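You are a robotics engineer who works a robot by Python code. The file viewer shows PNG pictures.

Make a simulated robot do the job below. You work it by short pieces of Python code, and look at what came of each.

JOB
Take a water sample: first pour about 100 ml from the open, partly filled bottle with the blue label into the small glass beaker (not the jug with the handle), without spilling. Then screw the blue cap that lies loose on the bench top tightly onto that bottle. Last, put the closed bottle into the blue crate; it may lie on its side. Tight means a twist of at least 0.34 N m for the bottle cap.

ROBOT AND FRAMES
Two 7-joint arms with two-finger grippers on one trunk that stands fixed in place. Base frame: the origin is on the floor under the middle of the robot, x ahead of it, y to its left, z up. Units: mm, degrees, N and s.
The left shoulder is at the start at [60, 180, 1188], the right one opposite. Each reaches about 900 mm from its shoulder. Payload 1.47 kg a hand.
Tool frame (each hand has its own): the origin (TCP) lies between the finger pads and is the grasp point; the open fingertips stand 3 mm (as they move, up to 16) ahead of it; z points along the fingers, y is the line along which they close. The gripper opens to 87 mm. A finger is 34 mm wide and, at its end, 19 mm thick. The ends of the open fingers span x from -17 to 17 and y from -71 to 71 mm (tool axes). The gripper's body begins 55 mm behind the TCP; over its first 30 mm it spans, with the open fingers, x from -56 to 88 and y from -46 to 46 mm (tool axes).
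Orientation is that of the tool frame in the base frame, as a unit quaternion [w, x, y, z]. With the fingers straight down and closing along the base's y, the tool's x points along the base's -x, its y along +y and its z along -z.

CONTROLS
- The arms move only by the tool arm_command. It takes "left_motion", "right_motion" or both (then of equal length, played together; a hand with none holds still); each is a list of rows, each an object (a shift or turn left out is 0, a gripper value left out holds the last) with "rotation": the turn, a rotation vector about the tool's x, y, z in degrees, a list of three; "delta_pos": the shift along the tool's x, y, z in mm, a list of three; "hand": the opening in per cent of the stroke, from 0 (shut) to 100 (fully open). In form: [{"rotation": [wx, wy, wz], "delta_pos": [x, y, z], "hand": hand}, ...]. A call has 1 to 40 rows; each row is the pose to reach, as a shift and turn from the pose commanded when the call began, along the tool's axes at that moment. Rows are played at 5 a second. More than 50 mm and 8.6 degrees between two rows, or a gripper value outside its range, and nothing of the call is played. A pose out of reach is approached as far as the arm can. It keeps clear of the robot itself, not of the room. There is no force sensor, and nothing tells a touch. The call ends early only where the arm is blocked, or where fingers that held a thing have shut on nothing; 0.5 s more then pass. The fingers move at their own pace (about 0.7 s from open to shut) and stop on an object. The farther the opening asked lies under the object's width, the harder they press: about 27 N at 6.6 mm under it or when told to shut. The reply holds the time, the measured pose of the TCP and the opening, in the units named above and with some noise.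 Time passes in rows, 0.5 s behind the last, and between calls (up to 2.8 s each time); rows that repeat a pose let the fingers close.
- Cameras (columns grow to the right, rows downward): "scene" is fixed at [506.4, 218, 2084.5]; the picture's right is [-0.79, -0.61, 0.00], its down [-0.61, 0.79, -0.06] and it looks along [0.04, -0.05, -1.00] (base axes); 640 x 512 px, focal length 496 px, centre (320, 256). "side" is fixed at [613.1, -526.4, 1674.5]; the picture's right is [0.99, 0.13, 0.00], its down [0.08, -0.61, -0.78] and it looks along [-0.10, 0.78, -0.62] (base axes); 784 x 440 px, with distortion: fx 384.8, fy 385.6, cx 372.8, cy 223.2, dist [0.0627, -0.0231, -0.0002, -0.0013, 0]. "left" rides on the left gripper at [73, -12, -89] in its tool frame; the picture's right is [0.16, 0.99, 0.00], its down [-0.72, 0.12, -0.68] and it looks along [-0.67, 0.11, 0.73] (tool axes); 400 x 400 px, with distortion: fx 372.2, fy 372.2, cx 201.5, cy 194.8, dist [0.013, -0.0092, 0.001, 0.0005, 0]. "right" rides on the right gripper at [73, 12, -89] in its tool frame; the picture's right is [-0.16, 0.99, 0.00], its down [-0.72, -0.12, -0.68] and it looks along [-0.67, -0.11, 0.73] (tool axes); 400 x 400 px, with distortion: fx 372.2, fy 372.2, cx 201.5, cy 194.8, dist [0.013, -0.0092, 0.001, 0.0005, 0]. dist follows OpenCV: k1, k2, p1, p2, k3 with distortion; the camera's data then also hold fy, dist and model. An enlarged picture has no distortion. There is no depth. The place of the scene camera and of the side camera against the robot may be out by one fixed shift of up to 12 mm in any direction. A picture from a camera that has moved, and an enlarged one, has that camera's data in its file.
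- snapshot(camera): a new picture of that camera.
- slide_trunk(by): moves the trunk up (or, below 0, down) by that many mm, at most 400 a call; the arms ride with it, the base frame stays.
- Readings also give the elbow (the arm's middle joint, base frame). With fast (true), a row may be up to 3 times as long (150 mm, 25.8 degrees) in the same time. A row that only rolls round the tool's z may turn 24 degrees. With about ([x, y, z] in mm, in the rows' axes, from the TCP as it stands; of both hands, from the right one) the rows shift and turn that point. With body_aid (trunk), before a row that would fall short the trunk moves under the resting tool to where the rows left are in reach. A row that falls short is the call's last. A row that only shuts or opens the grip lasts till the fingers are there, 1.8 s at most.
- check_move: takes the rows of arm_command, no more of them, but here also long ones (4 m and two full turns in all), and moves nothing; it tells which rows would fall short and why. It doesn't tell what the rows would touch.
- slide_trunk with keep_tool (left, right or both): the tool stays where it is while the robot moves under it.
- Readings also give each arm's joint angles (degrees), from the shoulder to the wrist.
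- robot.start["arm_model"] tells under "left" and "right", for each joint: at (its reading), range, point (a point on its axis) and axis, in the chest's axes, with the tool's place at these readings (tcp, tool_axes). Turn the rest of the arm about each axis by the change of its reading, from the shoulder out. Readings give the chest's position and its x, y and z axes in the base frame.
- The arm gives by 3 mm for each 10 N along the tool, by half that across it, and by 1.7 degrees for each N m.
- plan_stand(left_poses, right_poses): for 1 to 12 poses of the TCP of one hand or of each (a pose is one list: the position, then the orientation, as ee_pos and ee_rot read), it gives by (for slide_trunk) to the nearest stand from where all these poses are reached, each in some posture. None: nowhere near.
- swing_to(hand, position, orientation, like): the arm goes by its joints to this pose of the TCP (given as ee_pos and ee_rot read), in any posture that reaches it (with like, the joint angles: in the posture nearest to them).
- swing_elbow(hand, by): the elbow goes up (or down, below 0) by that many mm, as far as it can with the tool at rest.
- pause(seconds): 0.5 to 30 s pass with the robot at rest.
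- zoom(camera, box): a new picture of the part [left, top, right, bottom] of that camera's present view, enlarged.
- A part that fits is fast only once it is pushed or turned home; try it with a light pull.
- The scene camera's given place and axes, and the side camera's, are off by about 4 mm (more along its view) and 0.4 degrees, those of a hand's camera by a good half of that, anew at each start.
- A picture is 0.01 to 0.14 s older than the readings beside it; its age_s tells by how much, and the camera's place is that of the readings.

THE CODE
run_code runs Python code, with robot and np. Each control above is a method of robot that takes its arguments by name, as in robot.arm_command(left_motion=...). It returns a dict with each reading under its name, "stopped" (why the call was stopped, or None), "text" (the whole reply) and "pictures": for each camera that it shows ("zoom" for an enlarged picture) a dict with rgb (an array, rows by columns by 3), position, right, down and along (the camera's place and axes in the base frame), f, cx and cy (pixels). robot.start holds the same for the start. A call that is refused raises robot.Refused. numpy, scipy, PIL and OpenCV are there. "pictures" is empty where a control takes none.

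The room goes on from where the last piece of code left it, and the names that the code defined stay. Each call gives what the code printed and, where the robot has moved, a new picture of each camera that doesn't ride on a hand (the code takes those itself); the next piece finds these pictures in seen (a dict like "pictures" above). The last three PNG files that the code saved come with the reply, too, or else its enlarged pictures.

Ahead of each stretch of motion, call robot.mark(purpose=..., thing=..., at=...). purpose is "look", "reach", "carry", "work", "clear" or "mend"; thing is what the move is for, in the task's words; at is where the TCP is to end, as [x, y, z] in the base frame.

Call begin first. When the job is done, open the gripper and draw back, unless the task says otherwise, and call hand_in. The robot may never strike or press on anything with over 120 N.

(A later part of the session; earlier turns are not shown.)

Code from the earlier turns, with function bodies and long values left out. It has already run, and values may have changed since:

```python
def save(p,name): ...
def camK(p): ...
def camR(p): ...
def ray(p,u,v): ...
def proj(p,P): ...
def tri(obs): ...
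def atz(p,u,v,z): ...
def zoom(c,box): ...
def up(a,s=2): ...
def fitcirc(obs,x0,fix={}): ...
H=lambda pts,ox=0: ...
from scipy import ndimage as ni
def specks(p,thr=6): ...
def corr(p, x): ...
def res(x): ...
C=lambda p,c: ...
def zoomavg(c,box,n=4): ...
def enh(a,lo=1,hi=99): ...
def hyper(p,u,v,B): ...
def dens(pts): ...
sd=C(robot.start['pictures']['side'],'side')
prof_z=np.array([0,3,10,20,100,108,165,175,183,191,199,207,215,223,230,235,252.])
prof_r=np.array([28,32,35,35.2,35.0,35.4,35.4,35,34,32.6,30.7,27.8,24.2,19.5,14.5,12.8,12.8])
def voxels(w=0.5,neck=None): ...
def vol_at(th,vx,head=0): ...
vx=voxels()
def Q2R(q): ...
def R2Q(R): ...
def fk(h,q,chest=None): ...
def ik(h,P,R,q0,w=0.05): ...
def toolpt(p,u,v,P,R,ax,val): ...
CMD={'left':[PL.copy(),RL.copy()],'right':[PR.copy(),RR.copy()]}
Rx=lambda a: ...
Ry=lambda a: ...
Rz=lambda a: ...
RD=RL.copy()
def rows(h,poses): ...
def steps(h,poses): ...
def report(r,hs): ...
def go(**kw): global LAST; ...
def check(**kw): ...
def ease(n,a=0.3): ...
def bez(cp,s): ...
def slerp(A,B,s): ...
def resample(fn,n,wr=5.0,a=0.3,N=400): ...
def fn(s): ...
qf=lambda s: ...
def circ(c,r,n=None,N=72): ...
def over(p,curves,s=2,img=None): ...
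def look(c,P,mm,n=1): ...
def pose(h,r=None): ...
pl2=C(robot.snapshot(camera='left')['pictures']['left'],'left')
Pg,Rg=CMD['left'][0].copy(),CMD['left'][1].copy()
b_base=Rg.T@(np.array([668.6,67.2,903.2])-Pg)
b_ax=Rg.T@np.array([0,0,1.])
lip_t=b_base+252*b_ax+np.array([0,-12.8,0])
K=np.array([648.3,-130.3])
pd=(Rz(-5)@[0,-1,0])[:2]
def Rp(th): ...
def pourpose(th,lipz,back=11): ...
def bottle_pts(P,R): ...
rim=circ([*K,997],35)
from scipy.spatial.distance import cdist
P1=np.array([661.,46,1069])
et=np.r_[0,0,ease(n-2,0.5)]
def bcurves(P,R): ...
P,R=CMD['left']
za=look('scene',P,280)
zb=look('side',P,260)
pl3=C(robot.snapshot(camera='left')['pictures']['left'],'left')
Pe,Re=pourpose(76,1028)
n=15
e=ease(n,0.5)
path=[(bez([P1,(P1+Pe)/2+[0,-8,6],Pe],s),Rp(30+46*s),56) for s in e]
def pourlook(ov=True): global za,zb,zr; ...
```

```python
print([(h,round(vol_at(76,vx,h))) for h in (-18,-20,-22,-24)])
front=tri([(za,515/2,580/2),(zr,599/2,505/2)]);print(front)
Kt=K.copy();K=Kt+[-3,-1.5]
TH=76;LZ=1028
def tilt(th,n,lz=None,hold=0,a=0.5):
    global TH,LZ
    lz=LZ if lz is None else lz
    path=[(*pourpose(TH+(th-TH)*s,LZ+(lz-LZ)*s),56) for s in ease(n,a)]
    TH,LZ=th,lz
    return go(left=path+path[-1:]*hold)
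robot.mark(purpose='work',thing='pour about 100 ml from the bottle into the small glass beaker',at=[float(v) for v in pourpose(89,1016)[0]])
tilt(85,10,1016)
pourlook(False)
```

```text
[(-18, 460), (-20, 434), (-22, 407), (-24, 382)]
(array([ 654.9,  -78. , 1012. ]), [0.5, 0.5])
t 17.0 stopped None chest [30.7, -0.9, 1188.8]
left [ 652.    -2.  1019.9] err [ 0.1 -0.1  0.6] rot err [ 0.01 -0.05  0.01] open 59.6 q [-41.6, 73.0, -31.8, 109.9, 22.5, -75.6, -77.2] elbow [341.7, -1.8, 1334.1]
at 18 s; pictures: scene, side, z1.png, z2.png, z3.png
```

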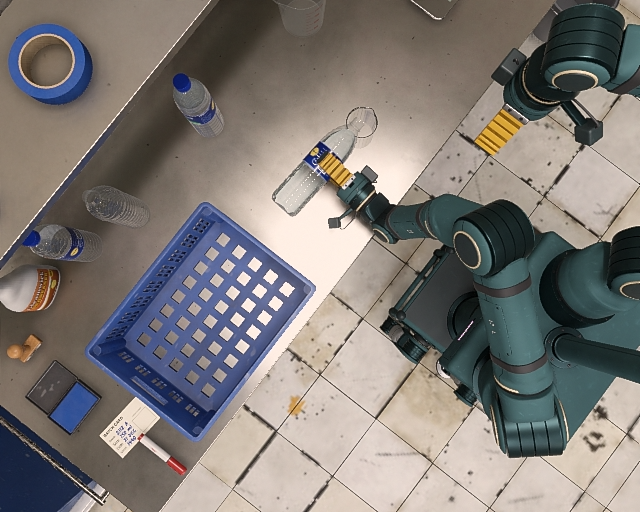

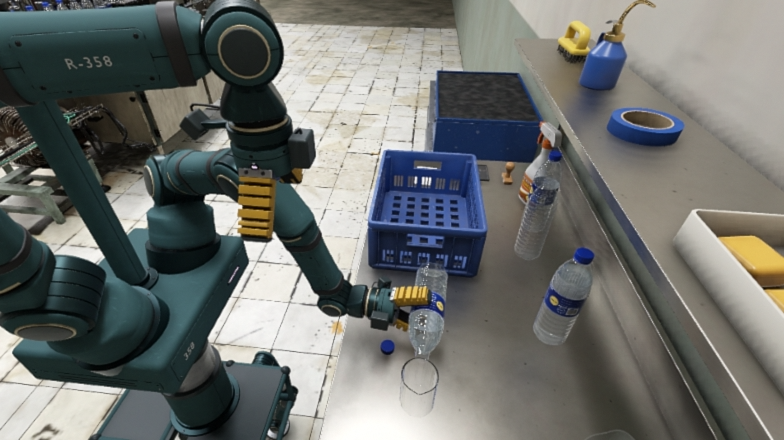

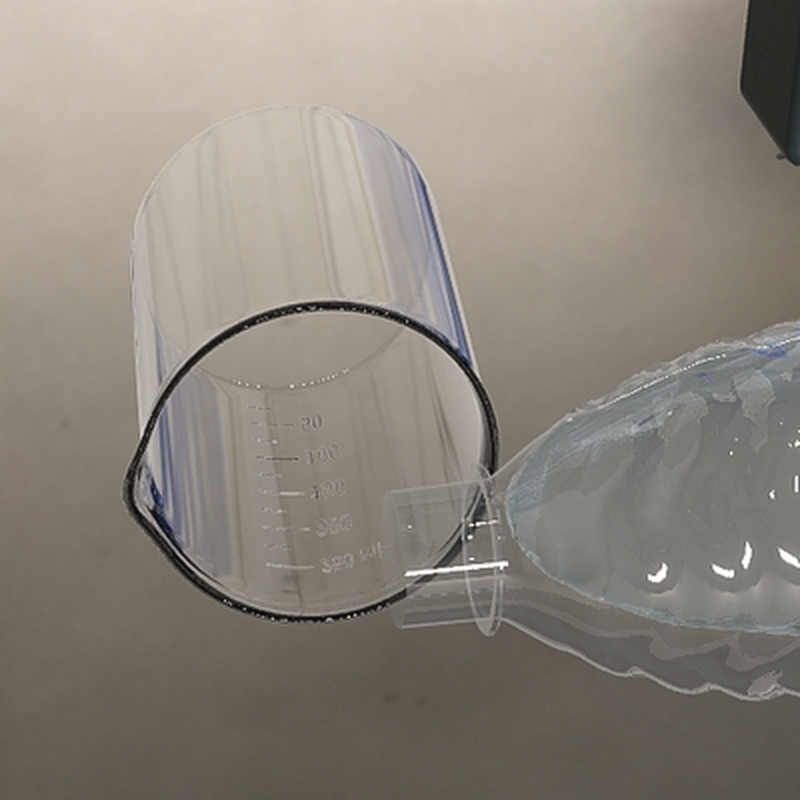

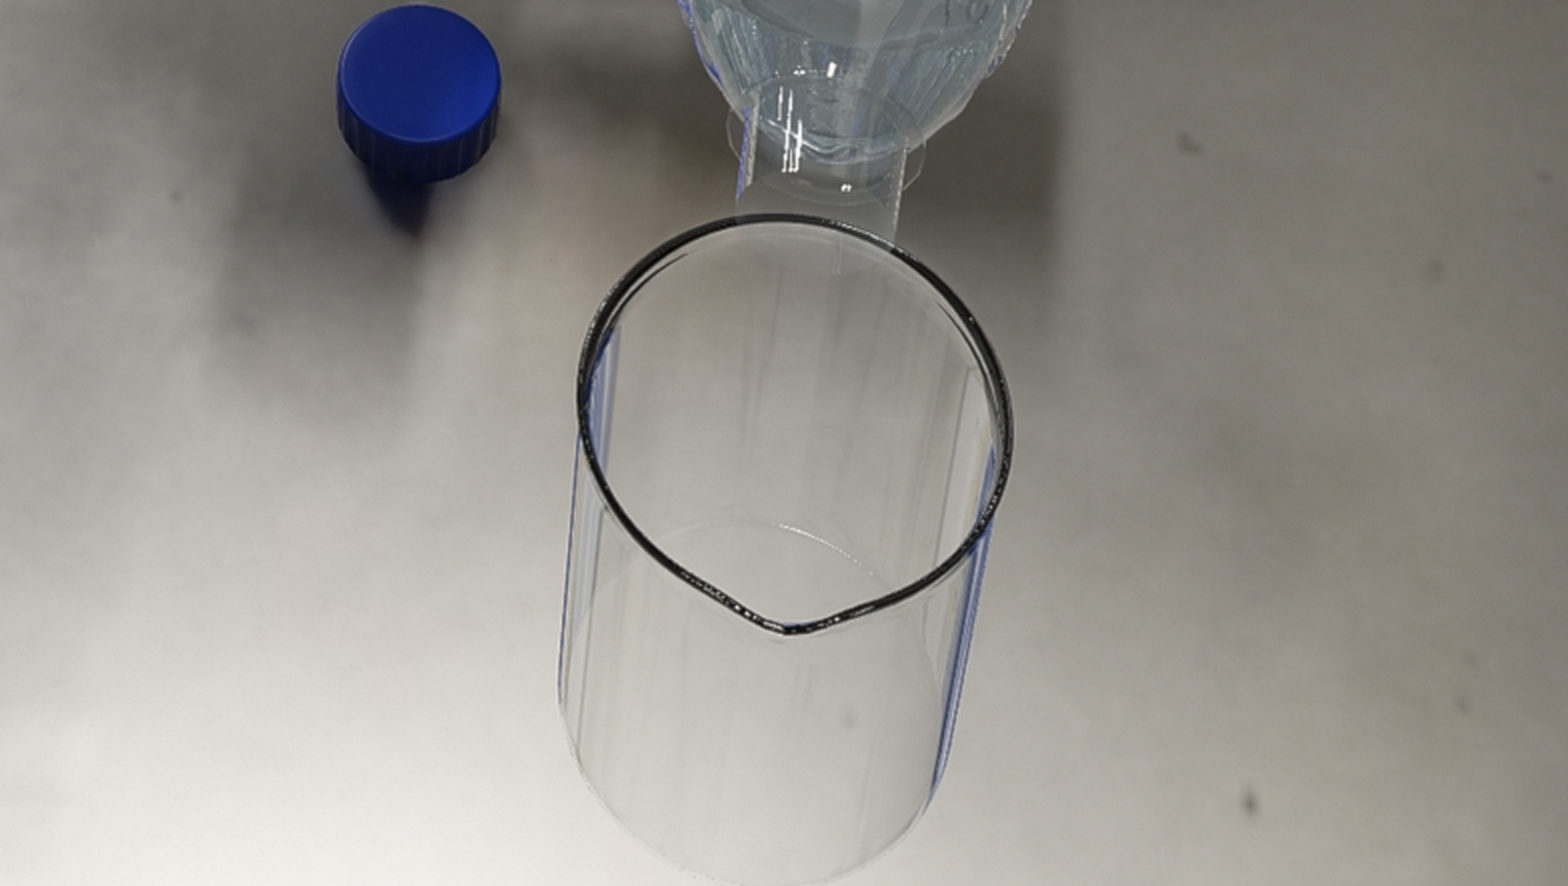

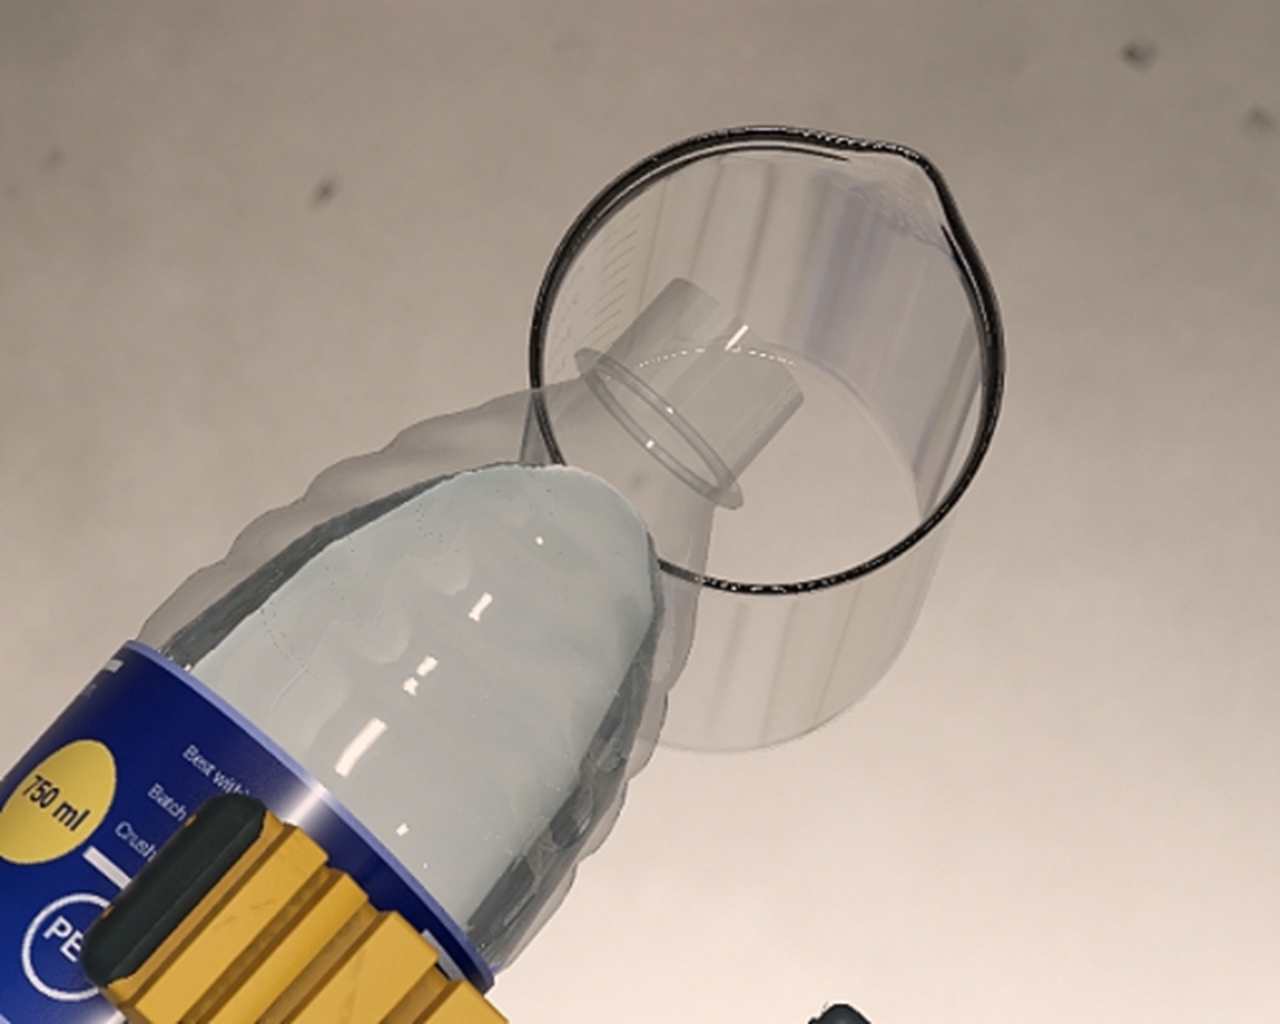

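```python
def oncyl(p,u,v,c,r,far=True):
    o,d=ray(p,u,v);f=o[:2]-c;A=d[:2]@d[:2];Bq=f@d[:2];D=Bq*Bq-A*(f@f-r*r);t=(-Bq+(1 if far else -1)*np.sqrt(D))/A;return (o+t*d).round(1)
for ml,(u,v) in [(0,(283,386)),(50,(278,424)),(100,(283,458)),(150,(287,493)),(200,(290,529)),(250,(295,566))]: print(ml,oncyl(zr,u/2,v/2,Kt,33.5))
tilt(88.4,8,1015,hold=3,a=0.3)
pourlook(False)
```

```text
0 [ 681.6 -133.6  902.1]
50 [ 681.3 -135.9  919.2]
100 [ 681.3 -135.8  934.1]
150 [ 681.3 -135.9  948.9]
200 [ 681.3 -136.3  963.5]
250 [ 681.3 -136.3  978. ]
t 20.0 stopped None chest [30.7, -0.9, 1188.8]
left [ 651.2   -1.4 1026.1] err [-0.6  0.9  0.8] rot err [-0.06 -0.01  0.01] open 59.6 q [-42.8, 72.6, -33.0, 110.5, 22.7, -74.8, -79.5] elbow [334.2, -7.6, 1338.9]
at 21 s; pictures: scene, side, z1.png, z2.png, z3.png
```

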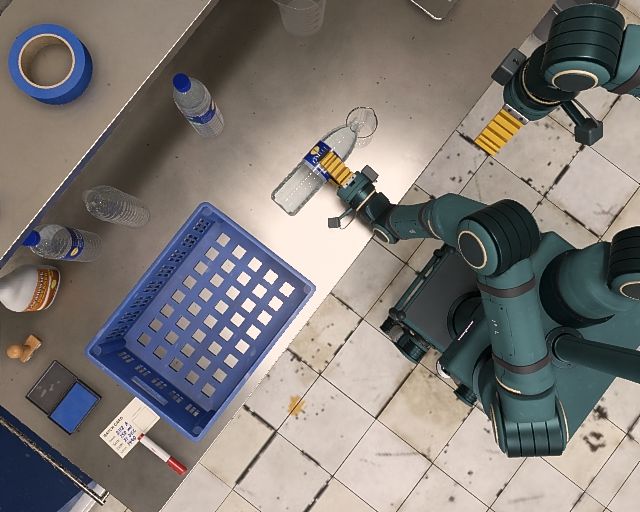

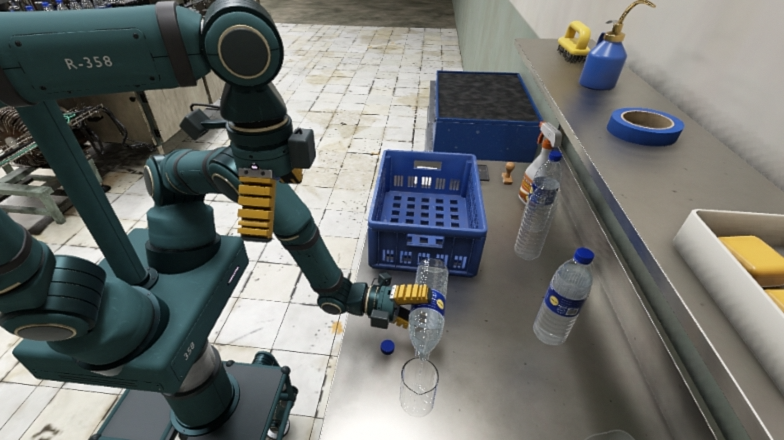

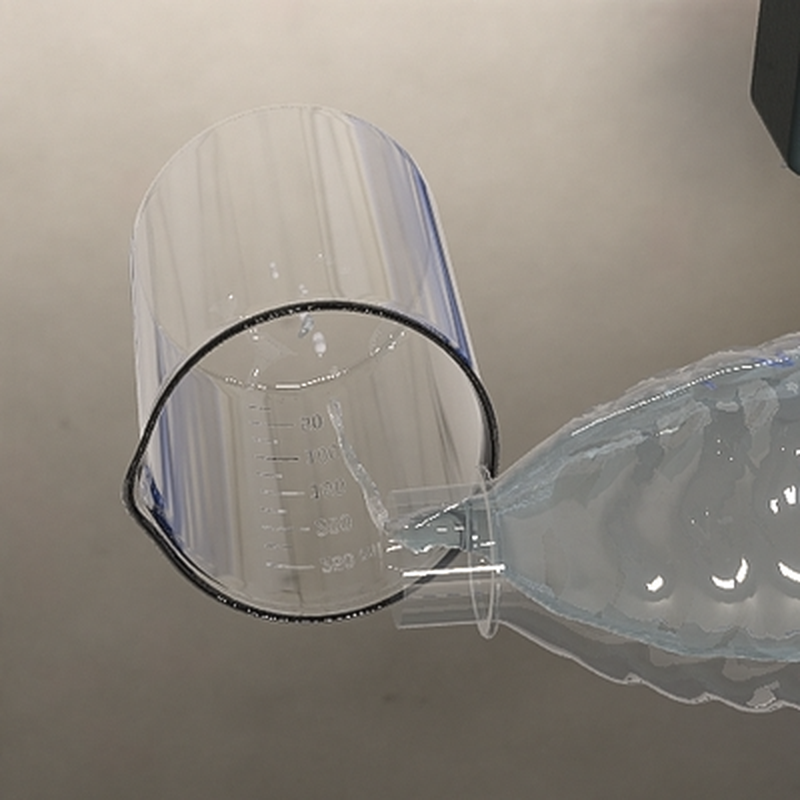

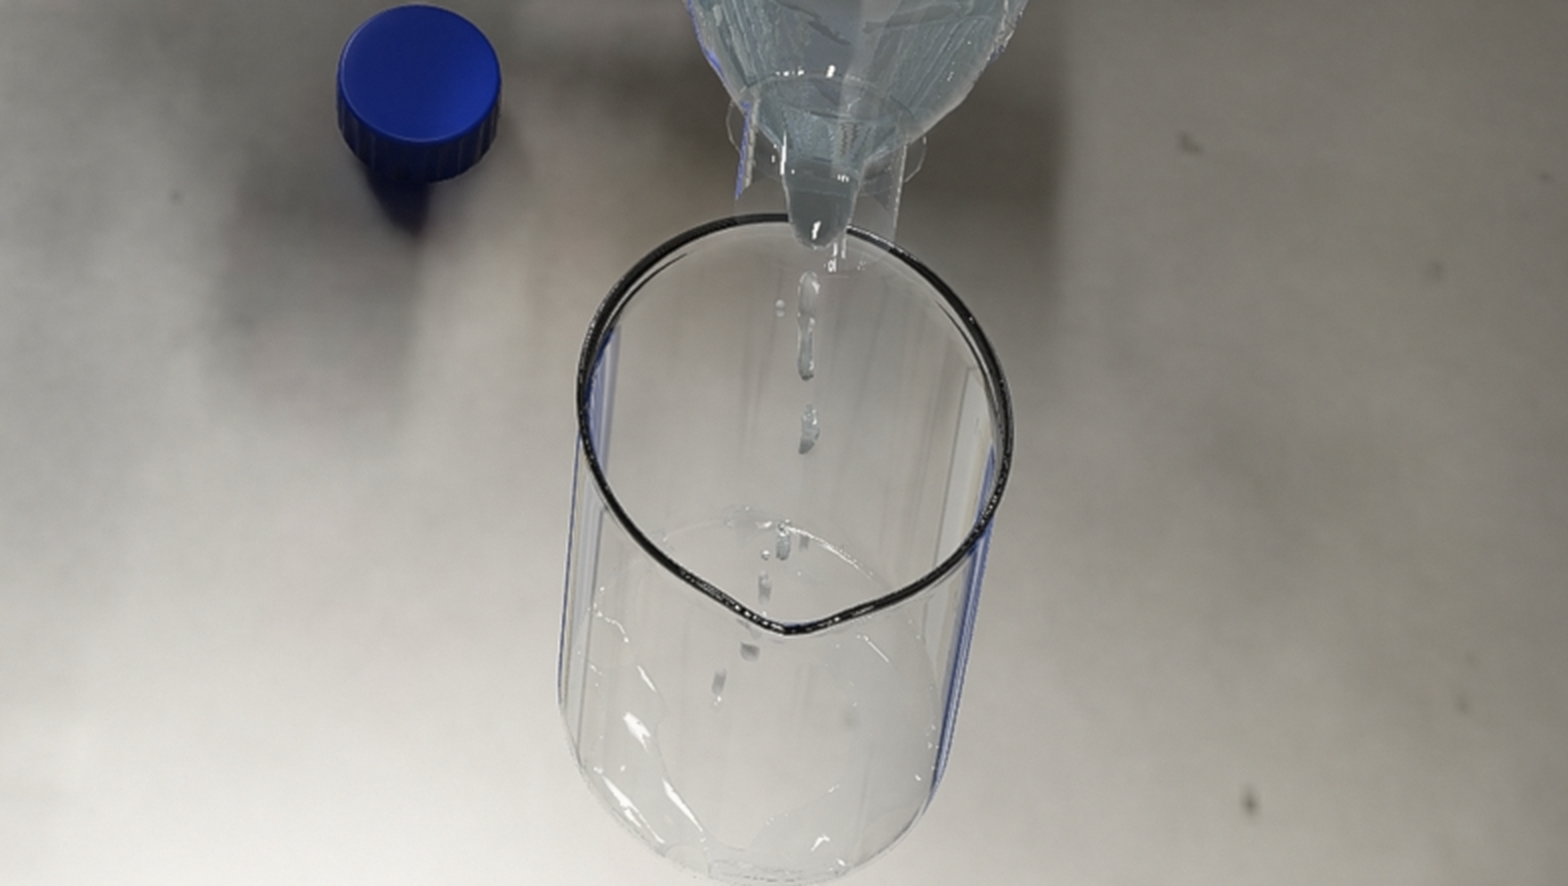

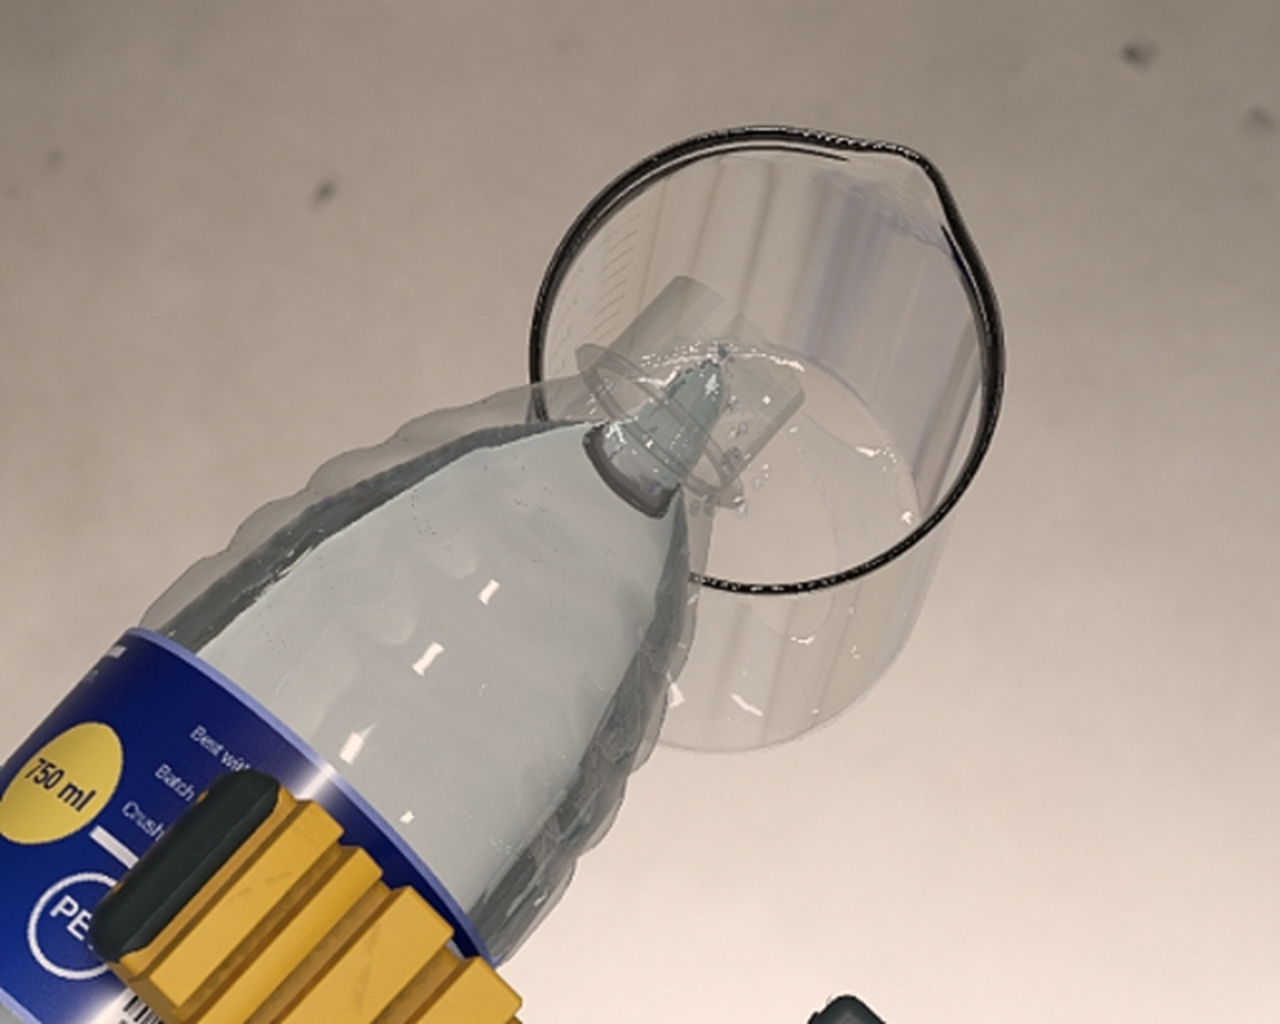

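```python
tilt(91.0,6,1015,hold=5,a=0.3)
def lvl():
    global zr,zb
    zr=look('right',[650,-128,950],120);zb=look('side',[648,-130,950],130)
    c=[circ([*Kt,904.4+0.297*v],33.3,N=24) for v in (50,100)]
    save(over(zr,[]),'z1.png');save(over(zb,c),'z2.png')
lvl()
```

```text
t 26.3 stopped None chest [30.6, -0.9, 1188.8]
left [ 651.6   -1.6 1030.3] err [-0.2  1.3 -0.4] rot err [-0.26 -0.23 -0.1 ] open 59.6 q [-43.8, 72.4, -33.9, 110.8, 23.0, -74.2, -81.5] elbow [330.9, -12.4, 1341.4]
at 27 s; pictures: scene, side, z1.png, z2.png
```

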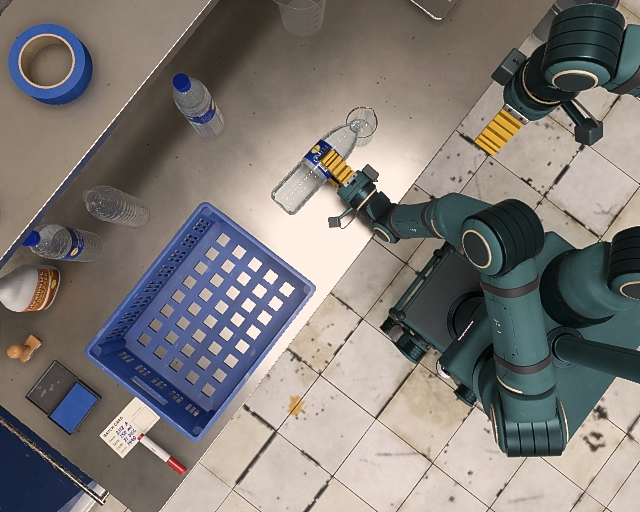

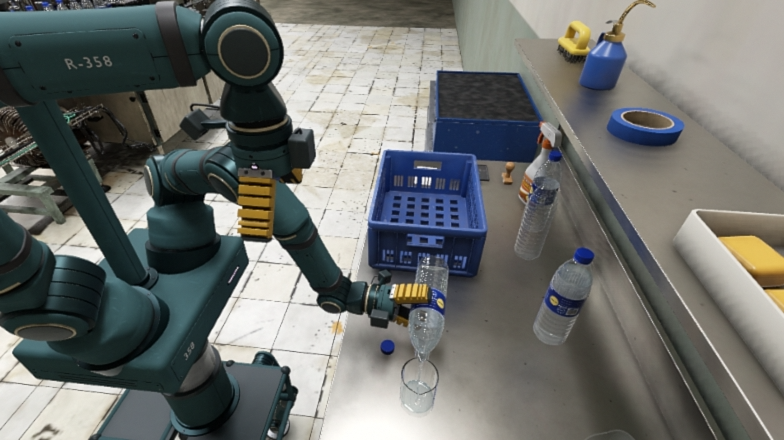

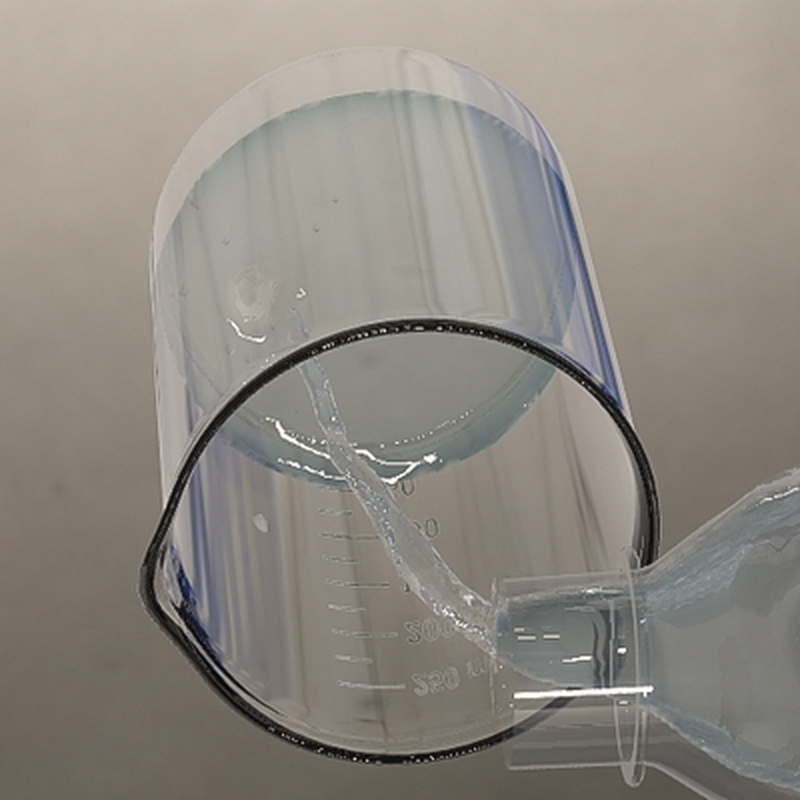

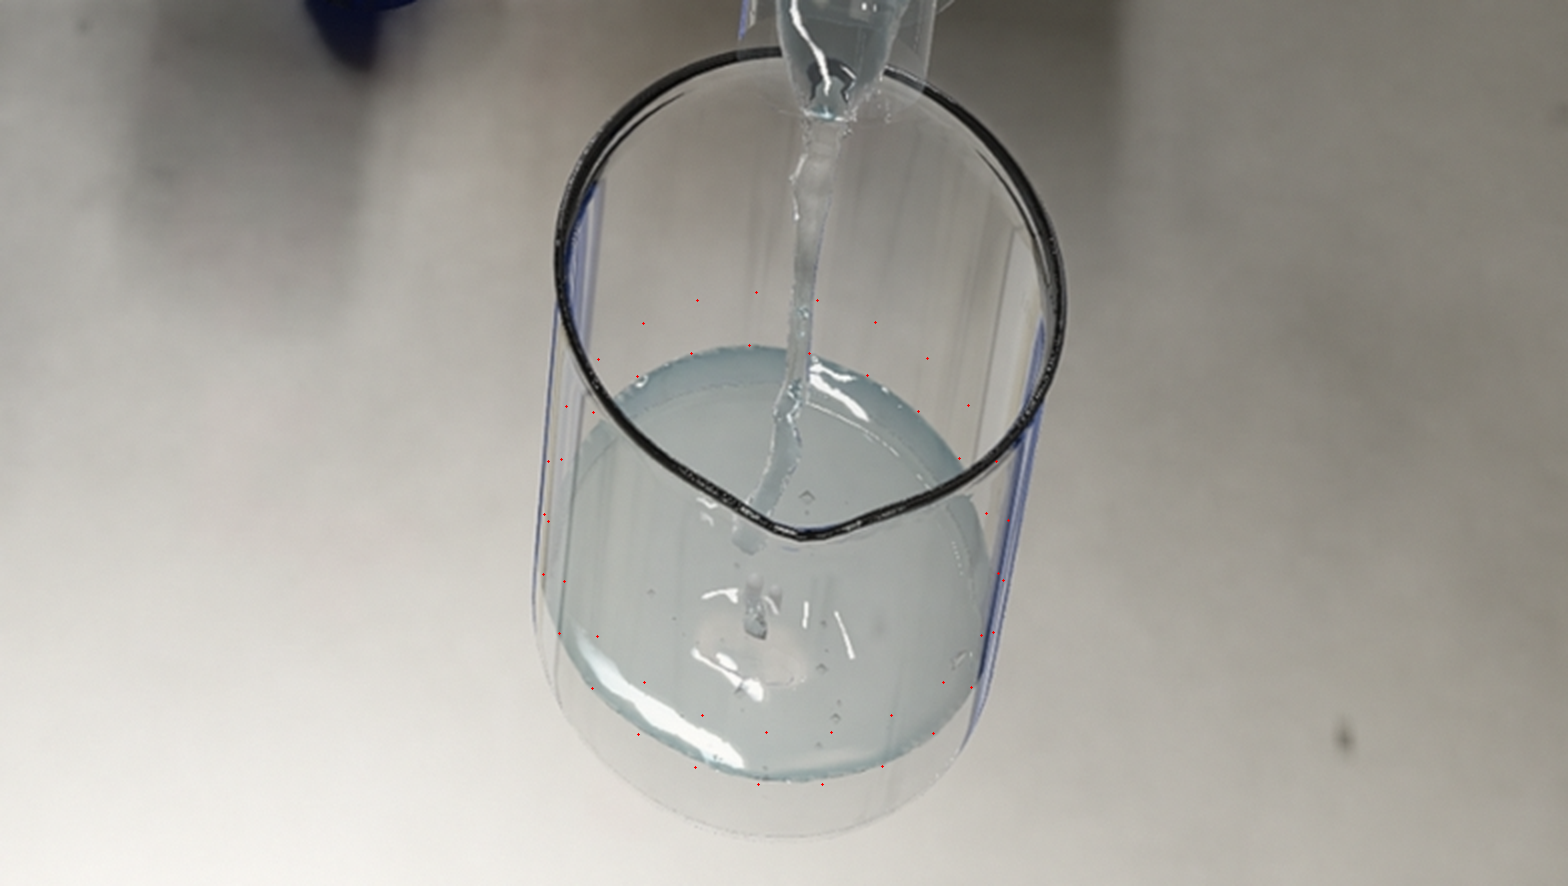

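```python
ang=np.radians(np.r_[np.linspace(45,135,30),np.linspace(230,320,30)]);Vs=np.arange(20,170,1.)
def ringpts(r): return np.array([[Kt[0]+r*np.cos(a),Kt[1]+r*np.sin(a),904.4+0.297*v] for v in Vs for a in ang])
RI,RO=ringpts(32.3),ringpts(34.0)
def pin(p,P):
    X=(P-p['position'])@camR(p).T;return [X[:,1]/X[:,2]*p['f']+p['cy'],X[:,0]/X[:,2]*p['f']+p['cx']]
def level(p):
    a=p['rgb'].astype(float);t=ni.gaussian_filter((a[...,1]+a[...,2])/2-a[...,0],1.2)
    s=(ni.map_coordinates(t,pin(p,RI),order=1)-ni.map_coordinates(t,pin(p,RO),order=1)).reshape(len(Vs),-1).mean(1)
    s=ni.gaussian_filter1d(s,2);return Vs[s.argmax()],round(s.max(),1)
u,v=proj(sd,[648,-130,950])[0];BOX=[u-33,v-33,u+33,v+33]
test=level(zb);print('test',test)
for i in range(10):
    zb=zoomavg('side',BOX,1);V,sc_=level(zb);print('level',V,sc_)
    if V>=96 or not 44<test[0]<58 or sc_<0.4*test[1]: break
    if V<84 and TH<91.5: tilt(TH+0.6,4)
    else: print(robot.pause(seconds=0.5 if V>90 else 0.8)['t'])
tilt(80,6,1023)
lvl();print(level(zb))
```

```text
test (np.float64(51.0), np.float64(13.8))
level 80.0 13.8
t 31.1 stopped None chest [30.5, -0.9, 1188.8]
left [ 650.3   -2.4 1032.2] err [-1.5  0.7  0.3] rot err [-0.28  0.03 -0.1 ] open 59.6 q [-44.0, 72.3, -34.1, 110.8, 23.0, -73.9, -81.9] elbow [330.5, -9.6, 1343.6]
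level 89.0 13.2
32.2
level 98.0 8.0
t 33.9 stopped None chest [30.6, -0.9, 1188.8]
left [ 652.6   -1.3 1015.9] err [ 0.7  0.8 -0. ] rot err [0.01 0.14 0.04] open 59.6 q [-40.2, 72.8, -30.4, 109.6, 22.0, -76.1, -73.6] elbow [344.0, 2.6, 1333.8]
(np.float64(99.0), np.float64(16.1))
at 34 s; pictures: scene, side, z1.png, z2.png
```

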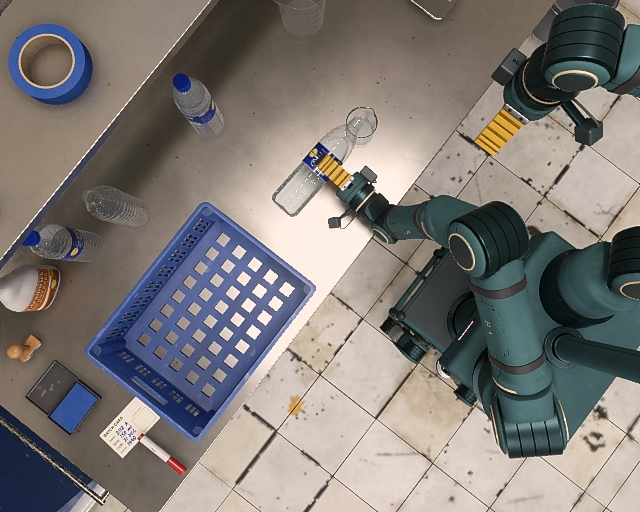

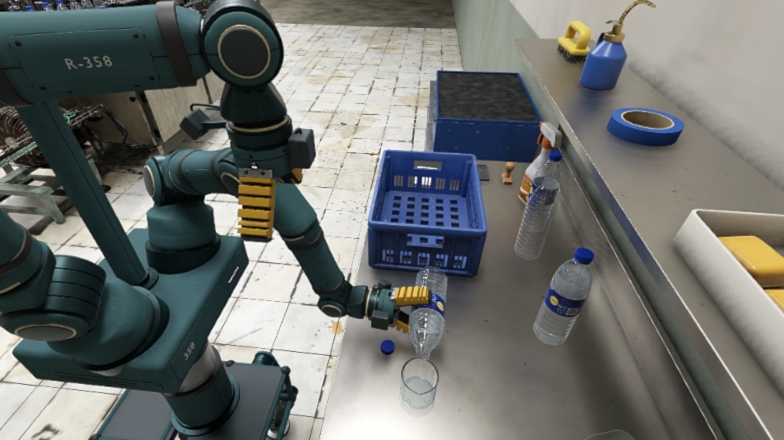

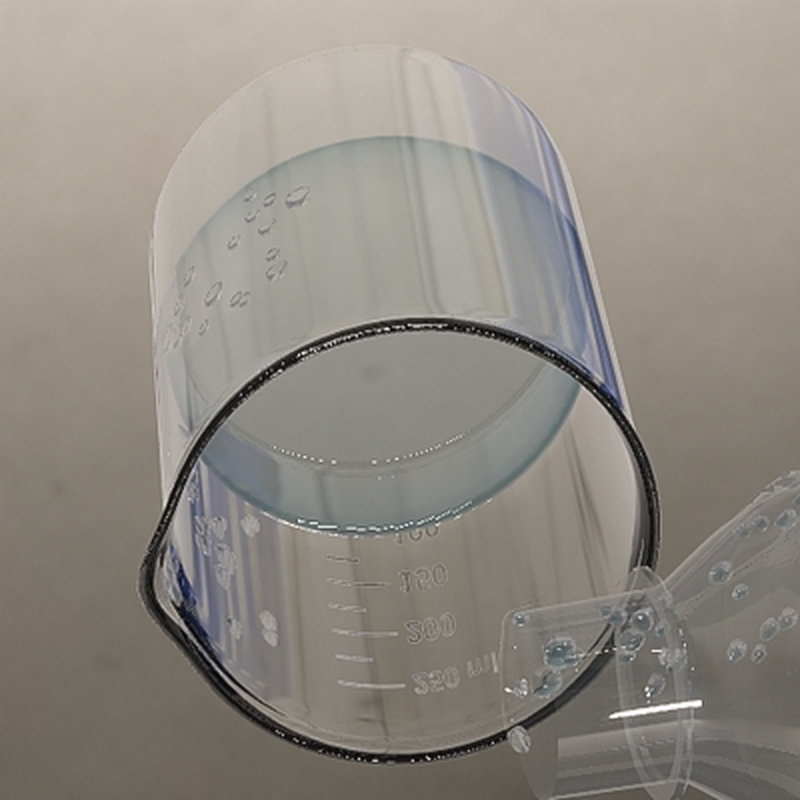

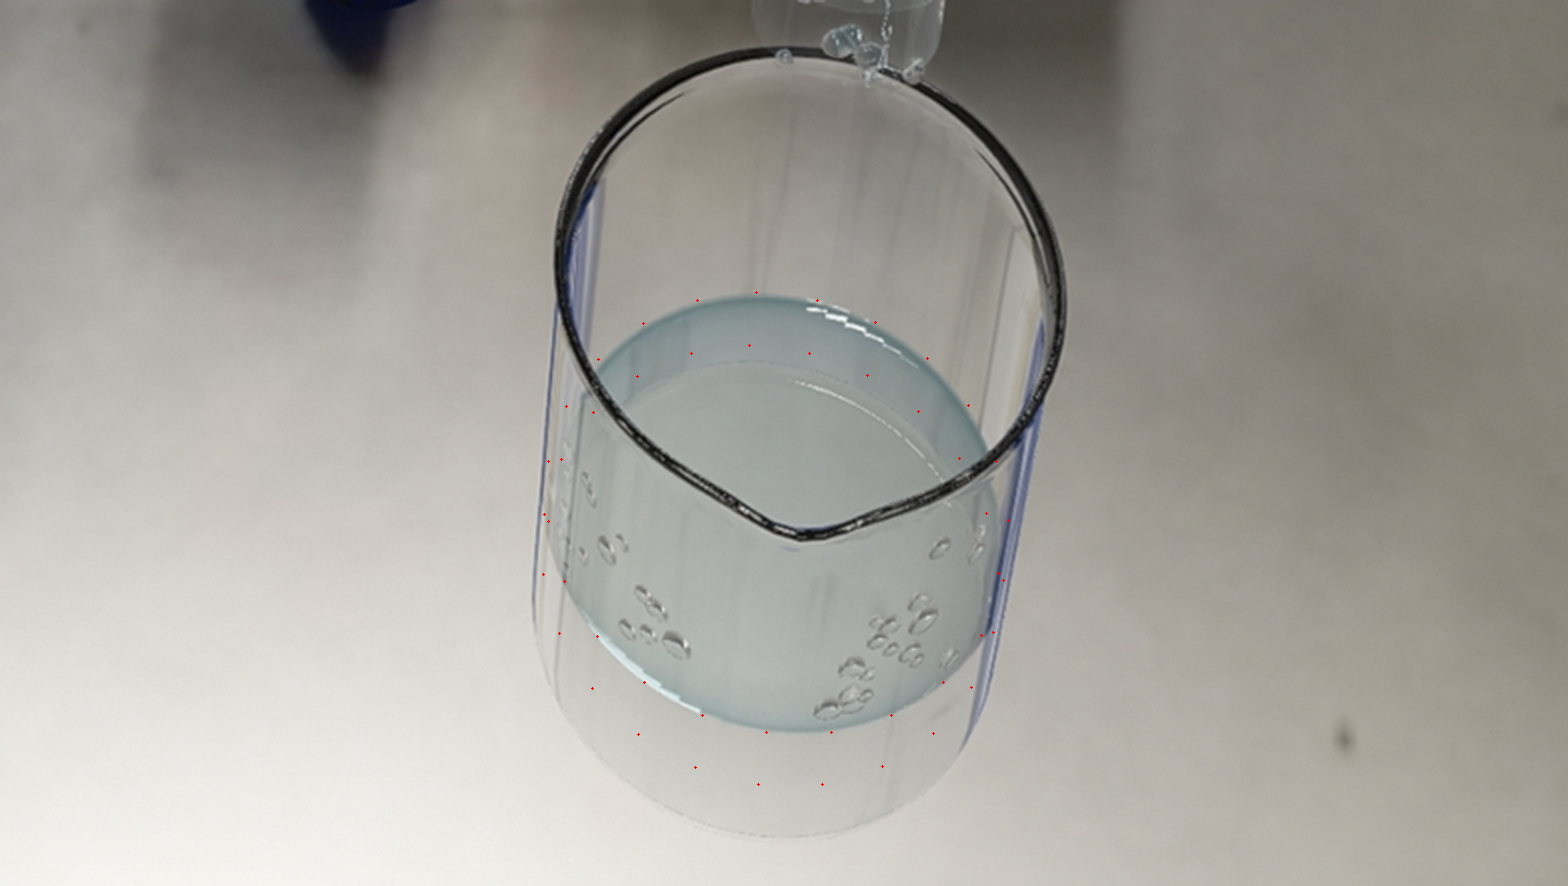

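```python
BS=np.array([615.,110,903.2]);PS=BS-Rg@b_base+[0,0,-0.8];print(PS)
P0=CMD['left'][0].copy()
nL=22;e=ease(nL,0.45);et=np.r_[ease(nL-3,0.4),1,1,1]
pathL=[(bez([P0,P0+[0,0,40],P0+[-15,50,75],PS+[0,0,45],PS],s),Rp(80*(1-t)),56) for s,t in zip(e,et)]
CAP=np.array([578.8,-21.3,916.1])
PRc,RRc=CMD['right'];YC=75
nR=20;e=ease(nR,0.4);PA=np.array([CAP[0],CAP[1],950.])
pathR=[(bez([PRc,PRc+[70,30,-110],PA+[0,0,170],PA],s),Rz(YC*min(1,s*1.15))@RD,100-40*min(1,s*1.3)) for s in e]
N=30;pathL+=pathL[-1:]*(N-nL);pathR=[(PRc,RRc,100)]*(N-nR)+pathR
for p,q in zip(pathL,pathR):
    bp=bottle_pts(*p[:2]);print(p[0].round(),'floor',round(bp[:,2].min()-903.2,1),'rim',cdist(bp,rim).min().round(1),'ymax',bp[:,1].max().round(),'cam',(p[0]+p[1]@[102,-15,-95]).round(),'R',q[0].round())
print(steps('left',pathL),steps('right',pathR))
check(left=pathL,right=pathR)
ex=[([*CAP[:2],919],Rz(YC)@RD),([590,10,1100],Rz(130)@RD),([615,110,1190],Rz(190)@RD)]+[([615,110,1160],Rz(a)@RD) for a in (190,110,30,-50,-100,-130,-160)]
check(left=pathL+pathL[-1:]*len(ex),right=pathR+ex)
```

```text
[ 610.31522121  111.24862297 1036.2       ]
[ 652.   -2. 1017.] floor 55.9 rim 13.6 ymax 134.0 cam [566. 103. 983.] R [ 439. -155. 1382.]
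[ 652.   -2. 1019.] floor 54.7 rim 17.5 ymax 134.0 cam [566. 102. 983.] R [ 439. -155. 1382.]
[ 6.520e+02 -1.000e+00  1.023e+03] floor 53.1 rim 24.1 ymax 134.0 cam [565. 101. 982.] R [ 439. -155. 1382.]
[ 651.   -0. 1029.] floor 51.1 rim 33.0 ymax 135.0 cam [565.  99. 981.] R [ 439. -155. 1382.]
[ 650.    2. 1035.] floor 49.0 rim 44.1 ymax 135.0 cam [563.  97. 980.] R [ 439. -155. 1382.]
[ 649.    7. 1043.] floor 46.7 rim 57.1 ymax 136.0 cam [562.  96. 980.] R [ 439. -155. 1382.]
[ 647.   13. 1050.] floor 44.7 rim 71.2 ymax 137.0 cam [559.  95. 979.] R [ 439. -155. 1382.]
[ 644.   21. 1057.] floor 43.3 rim 85.9 ymax 139.0 cam [556.  96. 979.] R [ 439. -155. 1382.]
[ 641.   30. 1063.] floor 42.2 rim 100.9 ymax 141.0 cam [552.  97. 979.] R [ 439. -155. 1382.]
[ 637.   41. 1068.] floor 41.0 rim 115.3 ymax 144.0 cam [547.  98. 978.] R [ 439. -155. 1382.]
[ 633.   52. 1072.] floor 39.0 rim 128.5 ymax 146.0 cam [542. 100. 977.] R [ 441. -154. 1380.]
[ 629.   64. 1073.] floor 36.6 rim 140.1 ymax 147.0 cam [537. 102. 974.] R [ 445. -152. 1373.]
[ 625.   75. 1073.] floor 33.8 rim 149.8 ymax 147.0 cam [532. 103. 972.] R [ 452. -149. 1361.]
[ 621.   85. 1070.] floor 30.5 rim 157.4 ymax 147.0 cam [527. 104. 968.] R [ 461. -143. 1346.]
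[ 617.   94. 1067.] floor 26.7 rim 163.1 ymax 147.0 cam [523. 104. 964.] R [ 472. -136. 1326.]
[ 615.  101. 1061.] floor 22.3 rim 166.7 ymax 146.0 cam [519. 104. 958.] R [ 485. -126. 1303.]
[ 613.  106. 1056.] floor 17.5 rim 169.1 ymax 145.0 cam [517. 103. 953.] R [ 498. -115. 1277.]
[ 611.  109. 1050.] floor 12.3 rim 170.7 ymax 144.0 cam [515. 103. 947.] R [ 511. -102. 1248.]
[ 611.  110. 1044.] floor 7.2 rim 171.9 ymax 145.0 cam [515. 104. 942.] R [ 524.  -90. 1219.]
[ 610.  111. 1040.] floor 2.9 rim 172.6 ymax 145.0 cam [514. 104. 938.] R [ 535.  -77. 1188.]
[ 610.  111. 1037.] floor 0.2 rim 172.7 ymax 145.0 cam [514. 105. 935.] R [ 546.  -65. 1157.]
[ 610.  111. 1036.] floor -0.8 rim 172.8 ymax 145.0 cam [514. 105. 934.] R [ 555.  -53. 1125.]
[ 610.  111. 1036.] floor -0.8 rim 172.8 ymax 145.0 cam [514. 105. 934.] R [ 563.  -43. 1092.]
[ 610.  111. 1036.] floor -0.8 rim 172.8 ymax 145.0 cam [514. 105. 934.] R [ 569.  -35. 1060.]
[ 610.  111. 1036.] floor -0.8 rim 172.8 ymax 145.0 cam [514. 105. 934.] R [ 574.  -29. 1030.]
[ 610.  111. 1036.] floor -0.8 rim 172.8 ymax 145.0 cam [514. 105. 934.] R [ 577.  -25. 1003.]
[ 610.  111. 1036.] floor -0.8 rim 172.8 ymax 145.0 cam [514. 105. 934.] R [578. -22. 981.]
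[ 610.  111. 1036.] floor -0.8 rim 172.8 ymax 145.0 cam [514. 105. 934.] R [579. -22. 964.]
[ 610.  111. 1036.] floor -0.8 rim 172.8 ymax 145.0 cam [514. 105. 934.] R [579. -21. 954.]
[ 610.  111. 1036.] floor -0.8 rim 172.8 ymax 145.0 cam [514. 105. 934.] R [579. -21. 950.]
(np.float64(12.5), np.float64(5.9)) (np.float64(35.3), np.float64(6.1))
every row is in reach
every row is in reach
at 34 s; pictures: scene, side
```

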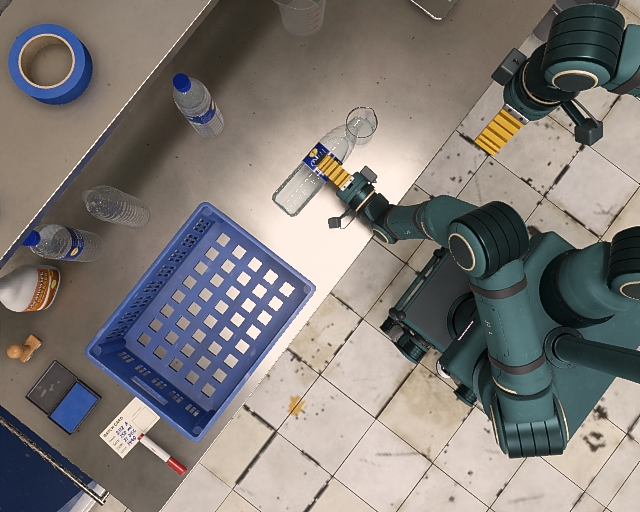

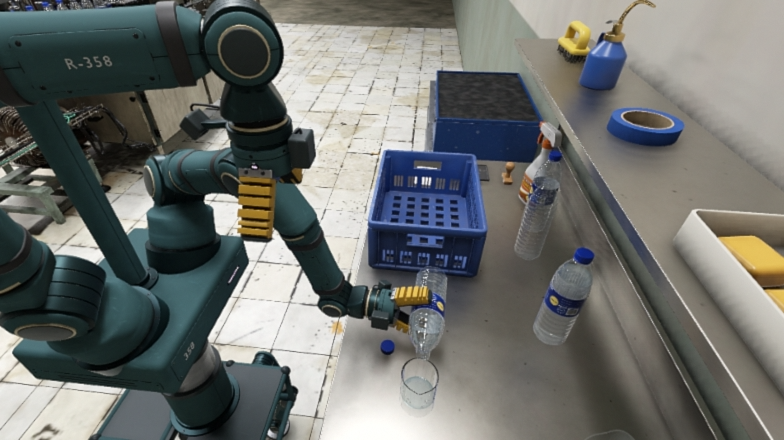

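```python
BS=np.array([612.,116,903.2]);PS=BS-Rg@b_base+[0,0,-0.8]
e=ease(nL,0.45)
pathL=[(bez([P0,P0+[0,0,40],P0+[-15,50,75],PS+[0,0,45],PS],s),Rp(80*(1-t)),56) for s,t in zip(e,et)]
robot.mark(purpose='carry',thing='open bottle with the blue label',at=[float(v) for v in PS])
go(left=pathL)
P,R=CMD['left']
zn=look('side',BS+[0,0,238],70,3);zn3=look('scene',BS+[0,0,245],90,3);zb=look('side',BS+[0,0,60],170)
save(up(enh(zn['rgb'])),'z1.png');save(up(enh(zn3['rgb'])),'z2.png');save(over(zb,bcurves(P,R)),'z3.png')
```

```text
t 39.1 stopped None chest [30.0, -0.9, 1188.9]
left [ 606.3  116.9 1038. ] err [-1.  -0.3  1.8] rot err [ 0.24 -0.09  0.06] open 59.6 q [-11.8, 56.3, -14.2, 125.3, -1.1, -89.3, -8.5] elbow [377.4, 186.3, 1368.7]
at 39 s; pictures: scene, side, z1.png, z2.png, z3.png
```

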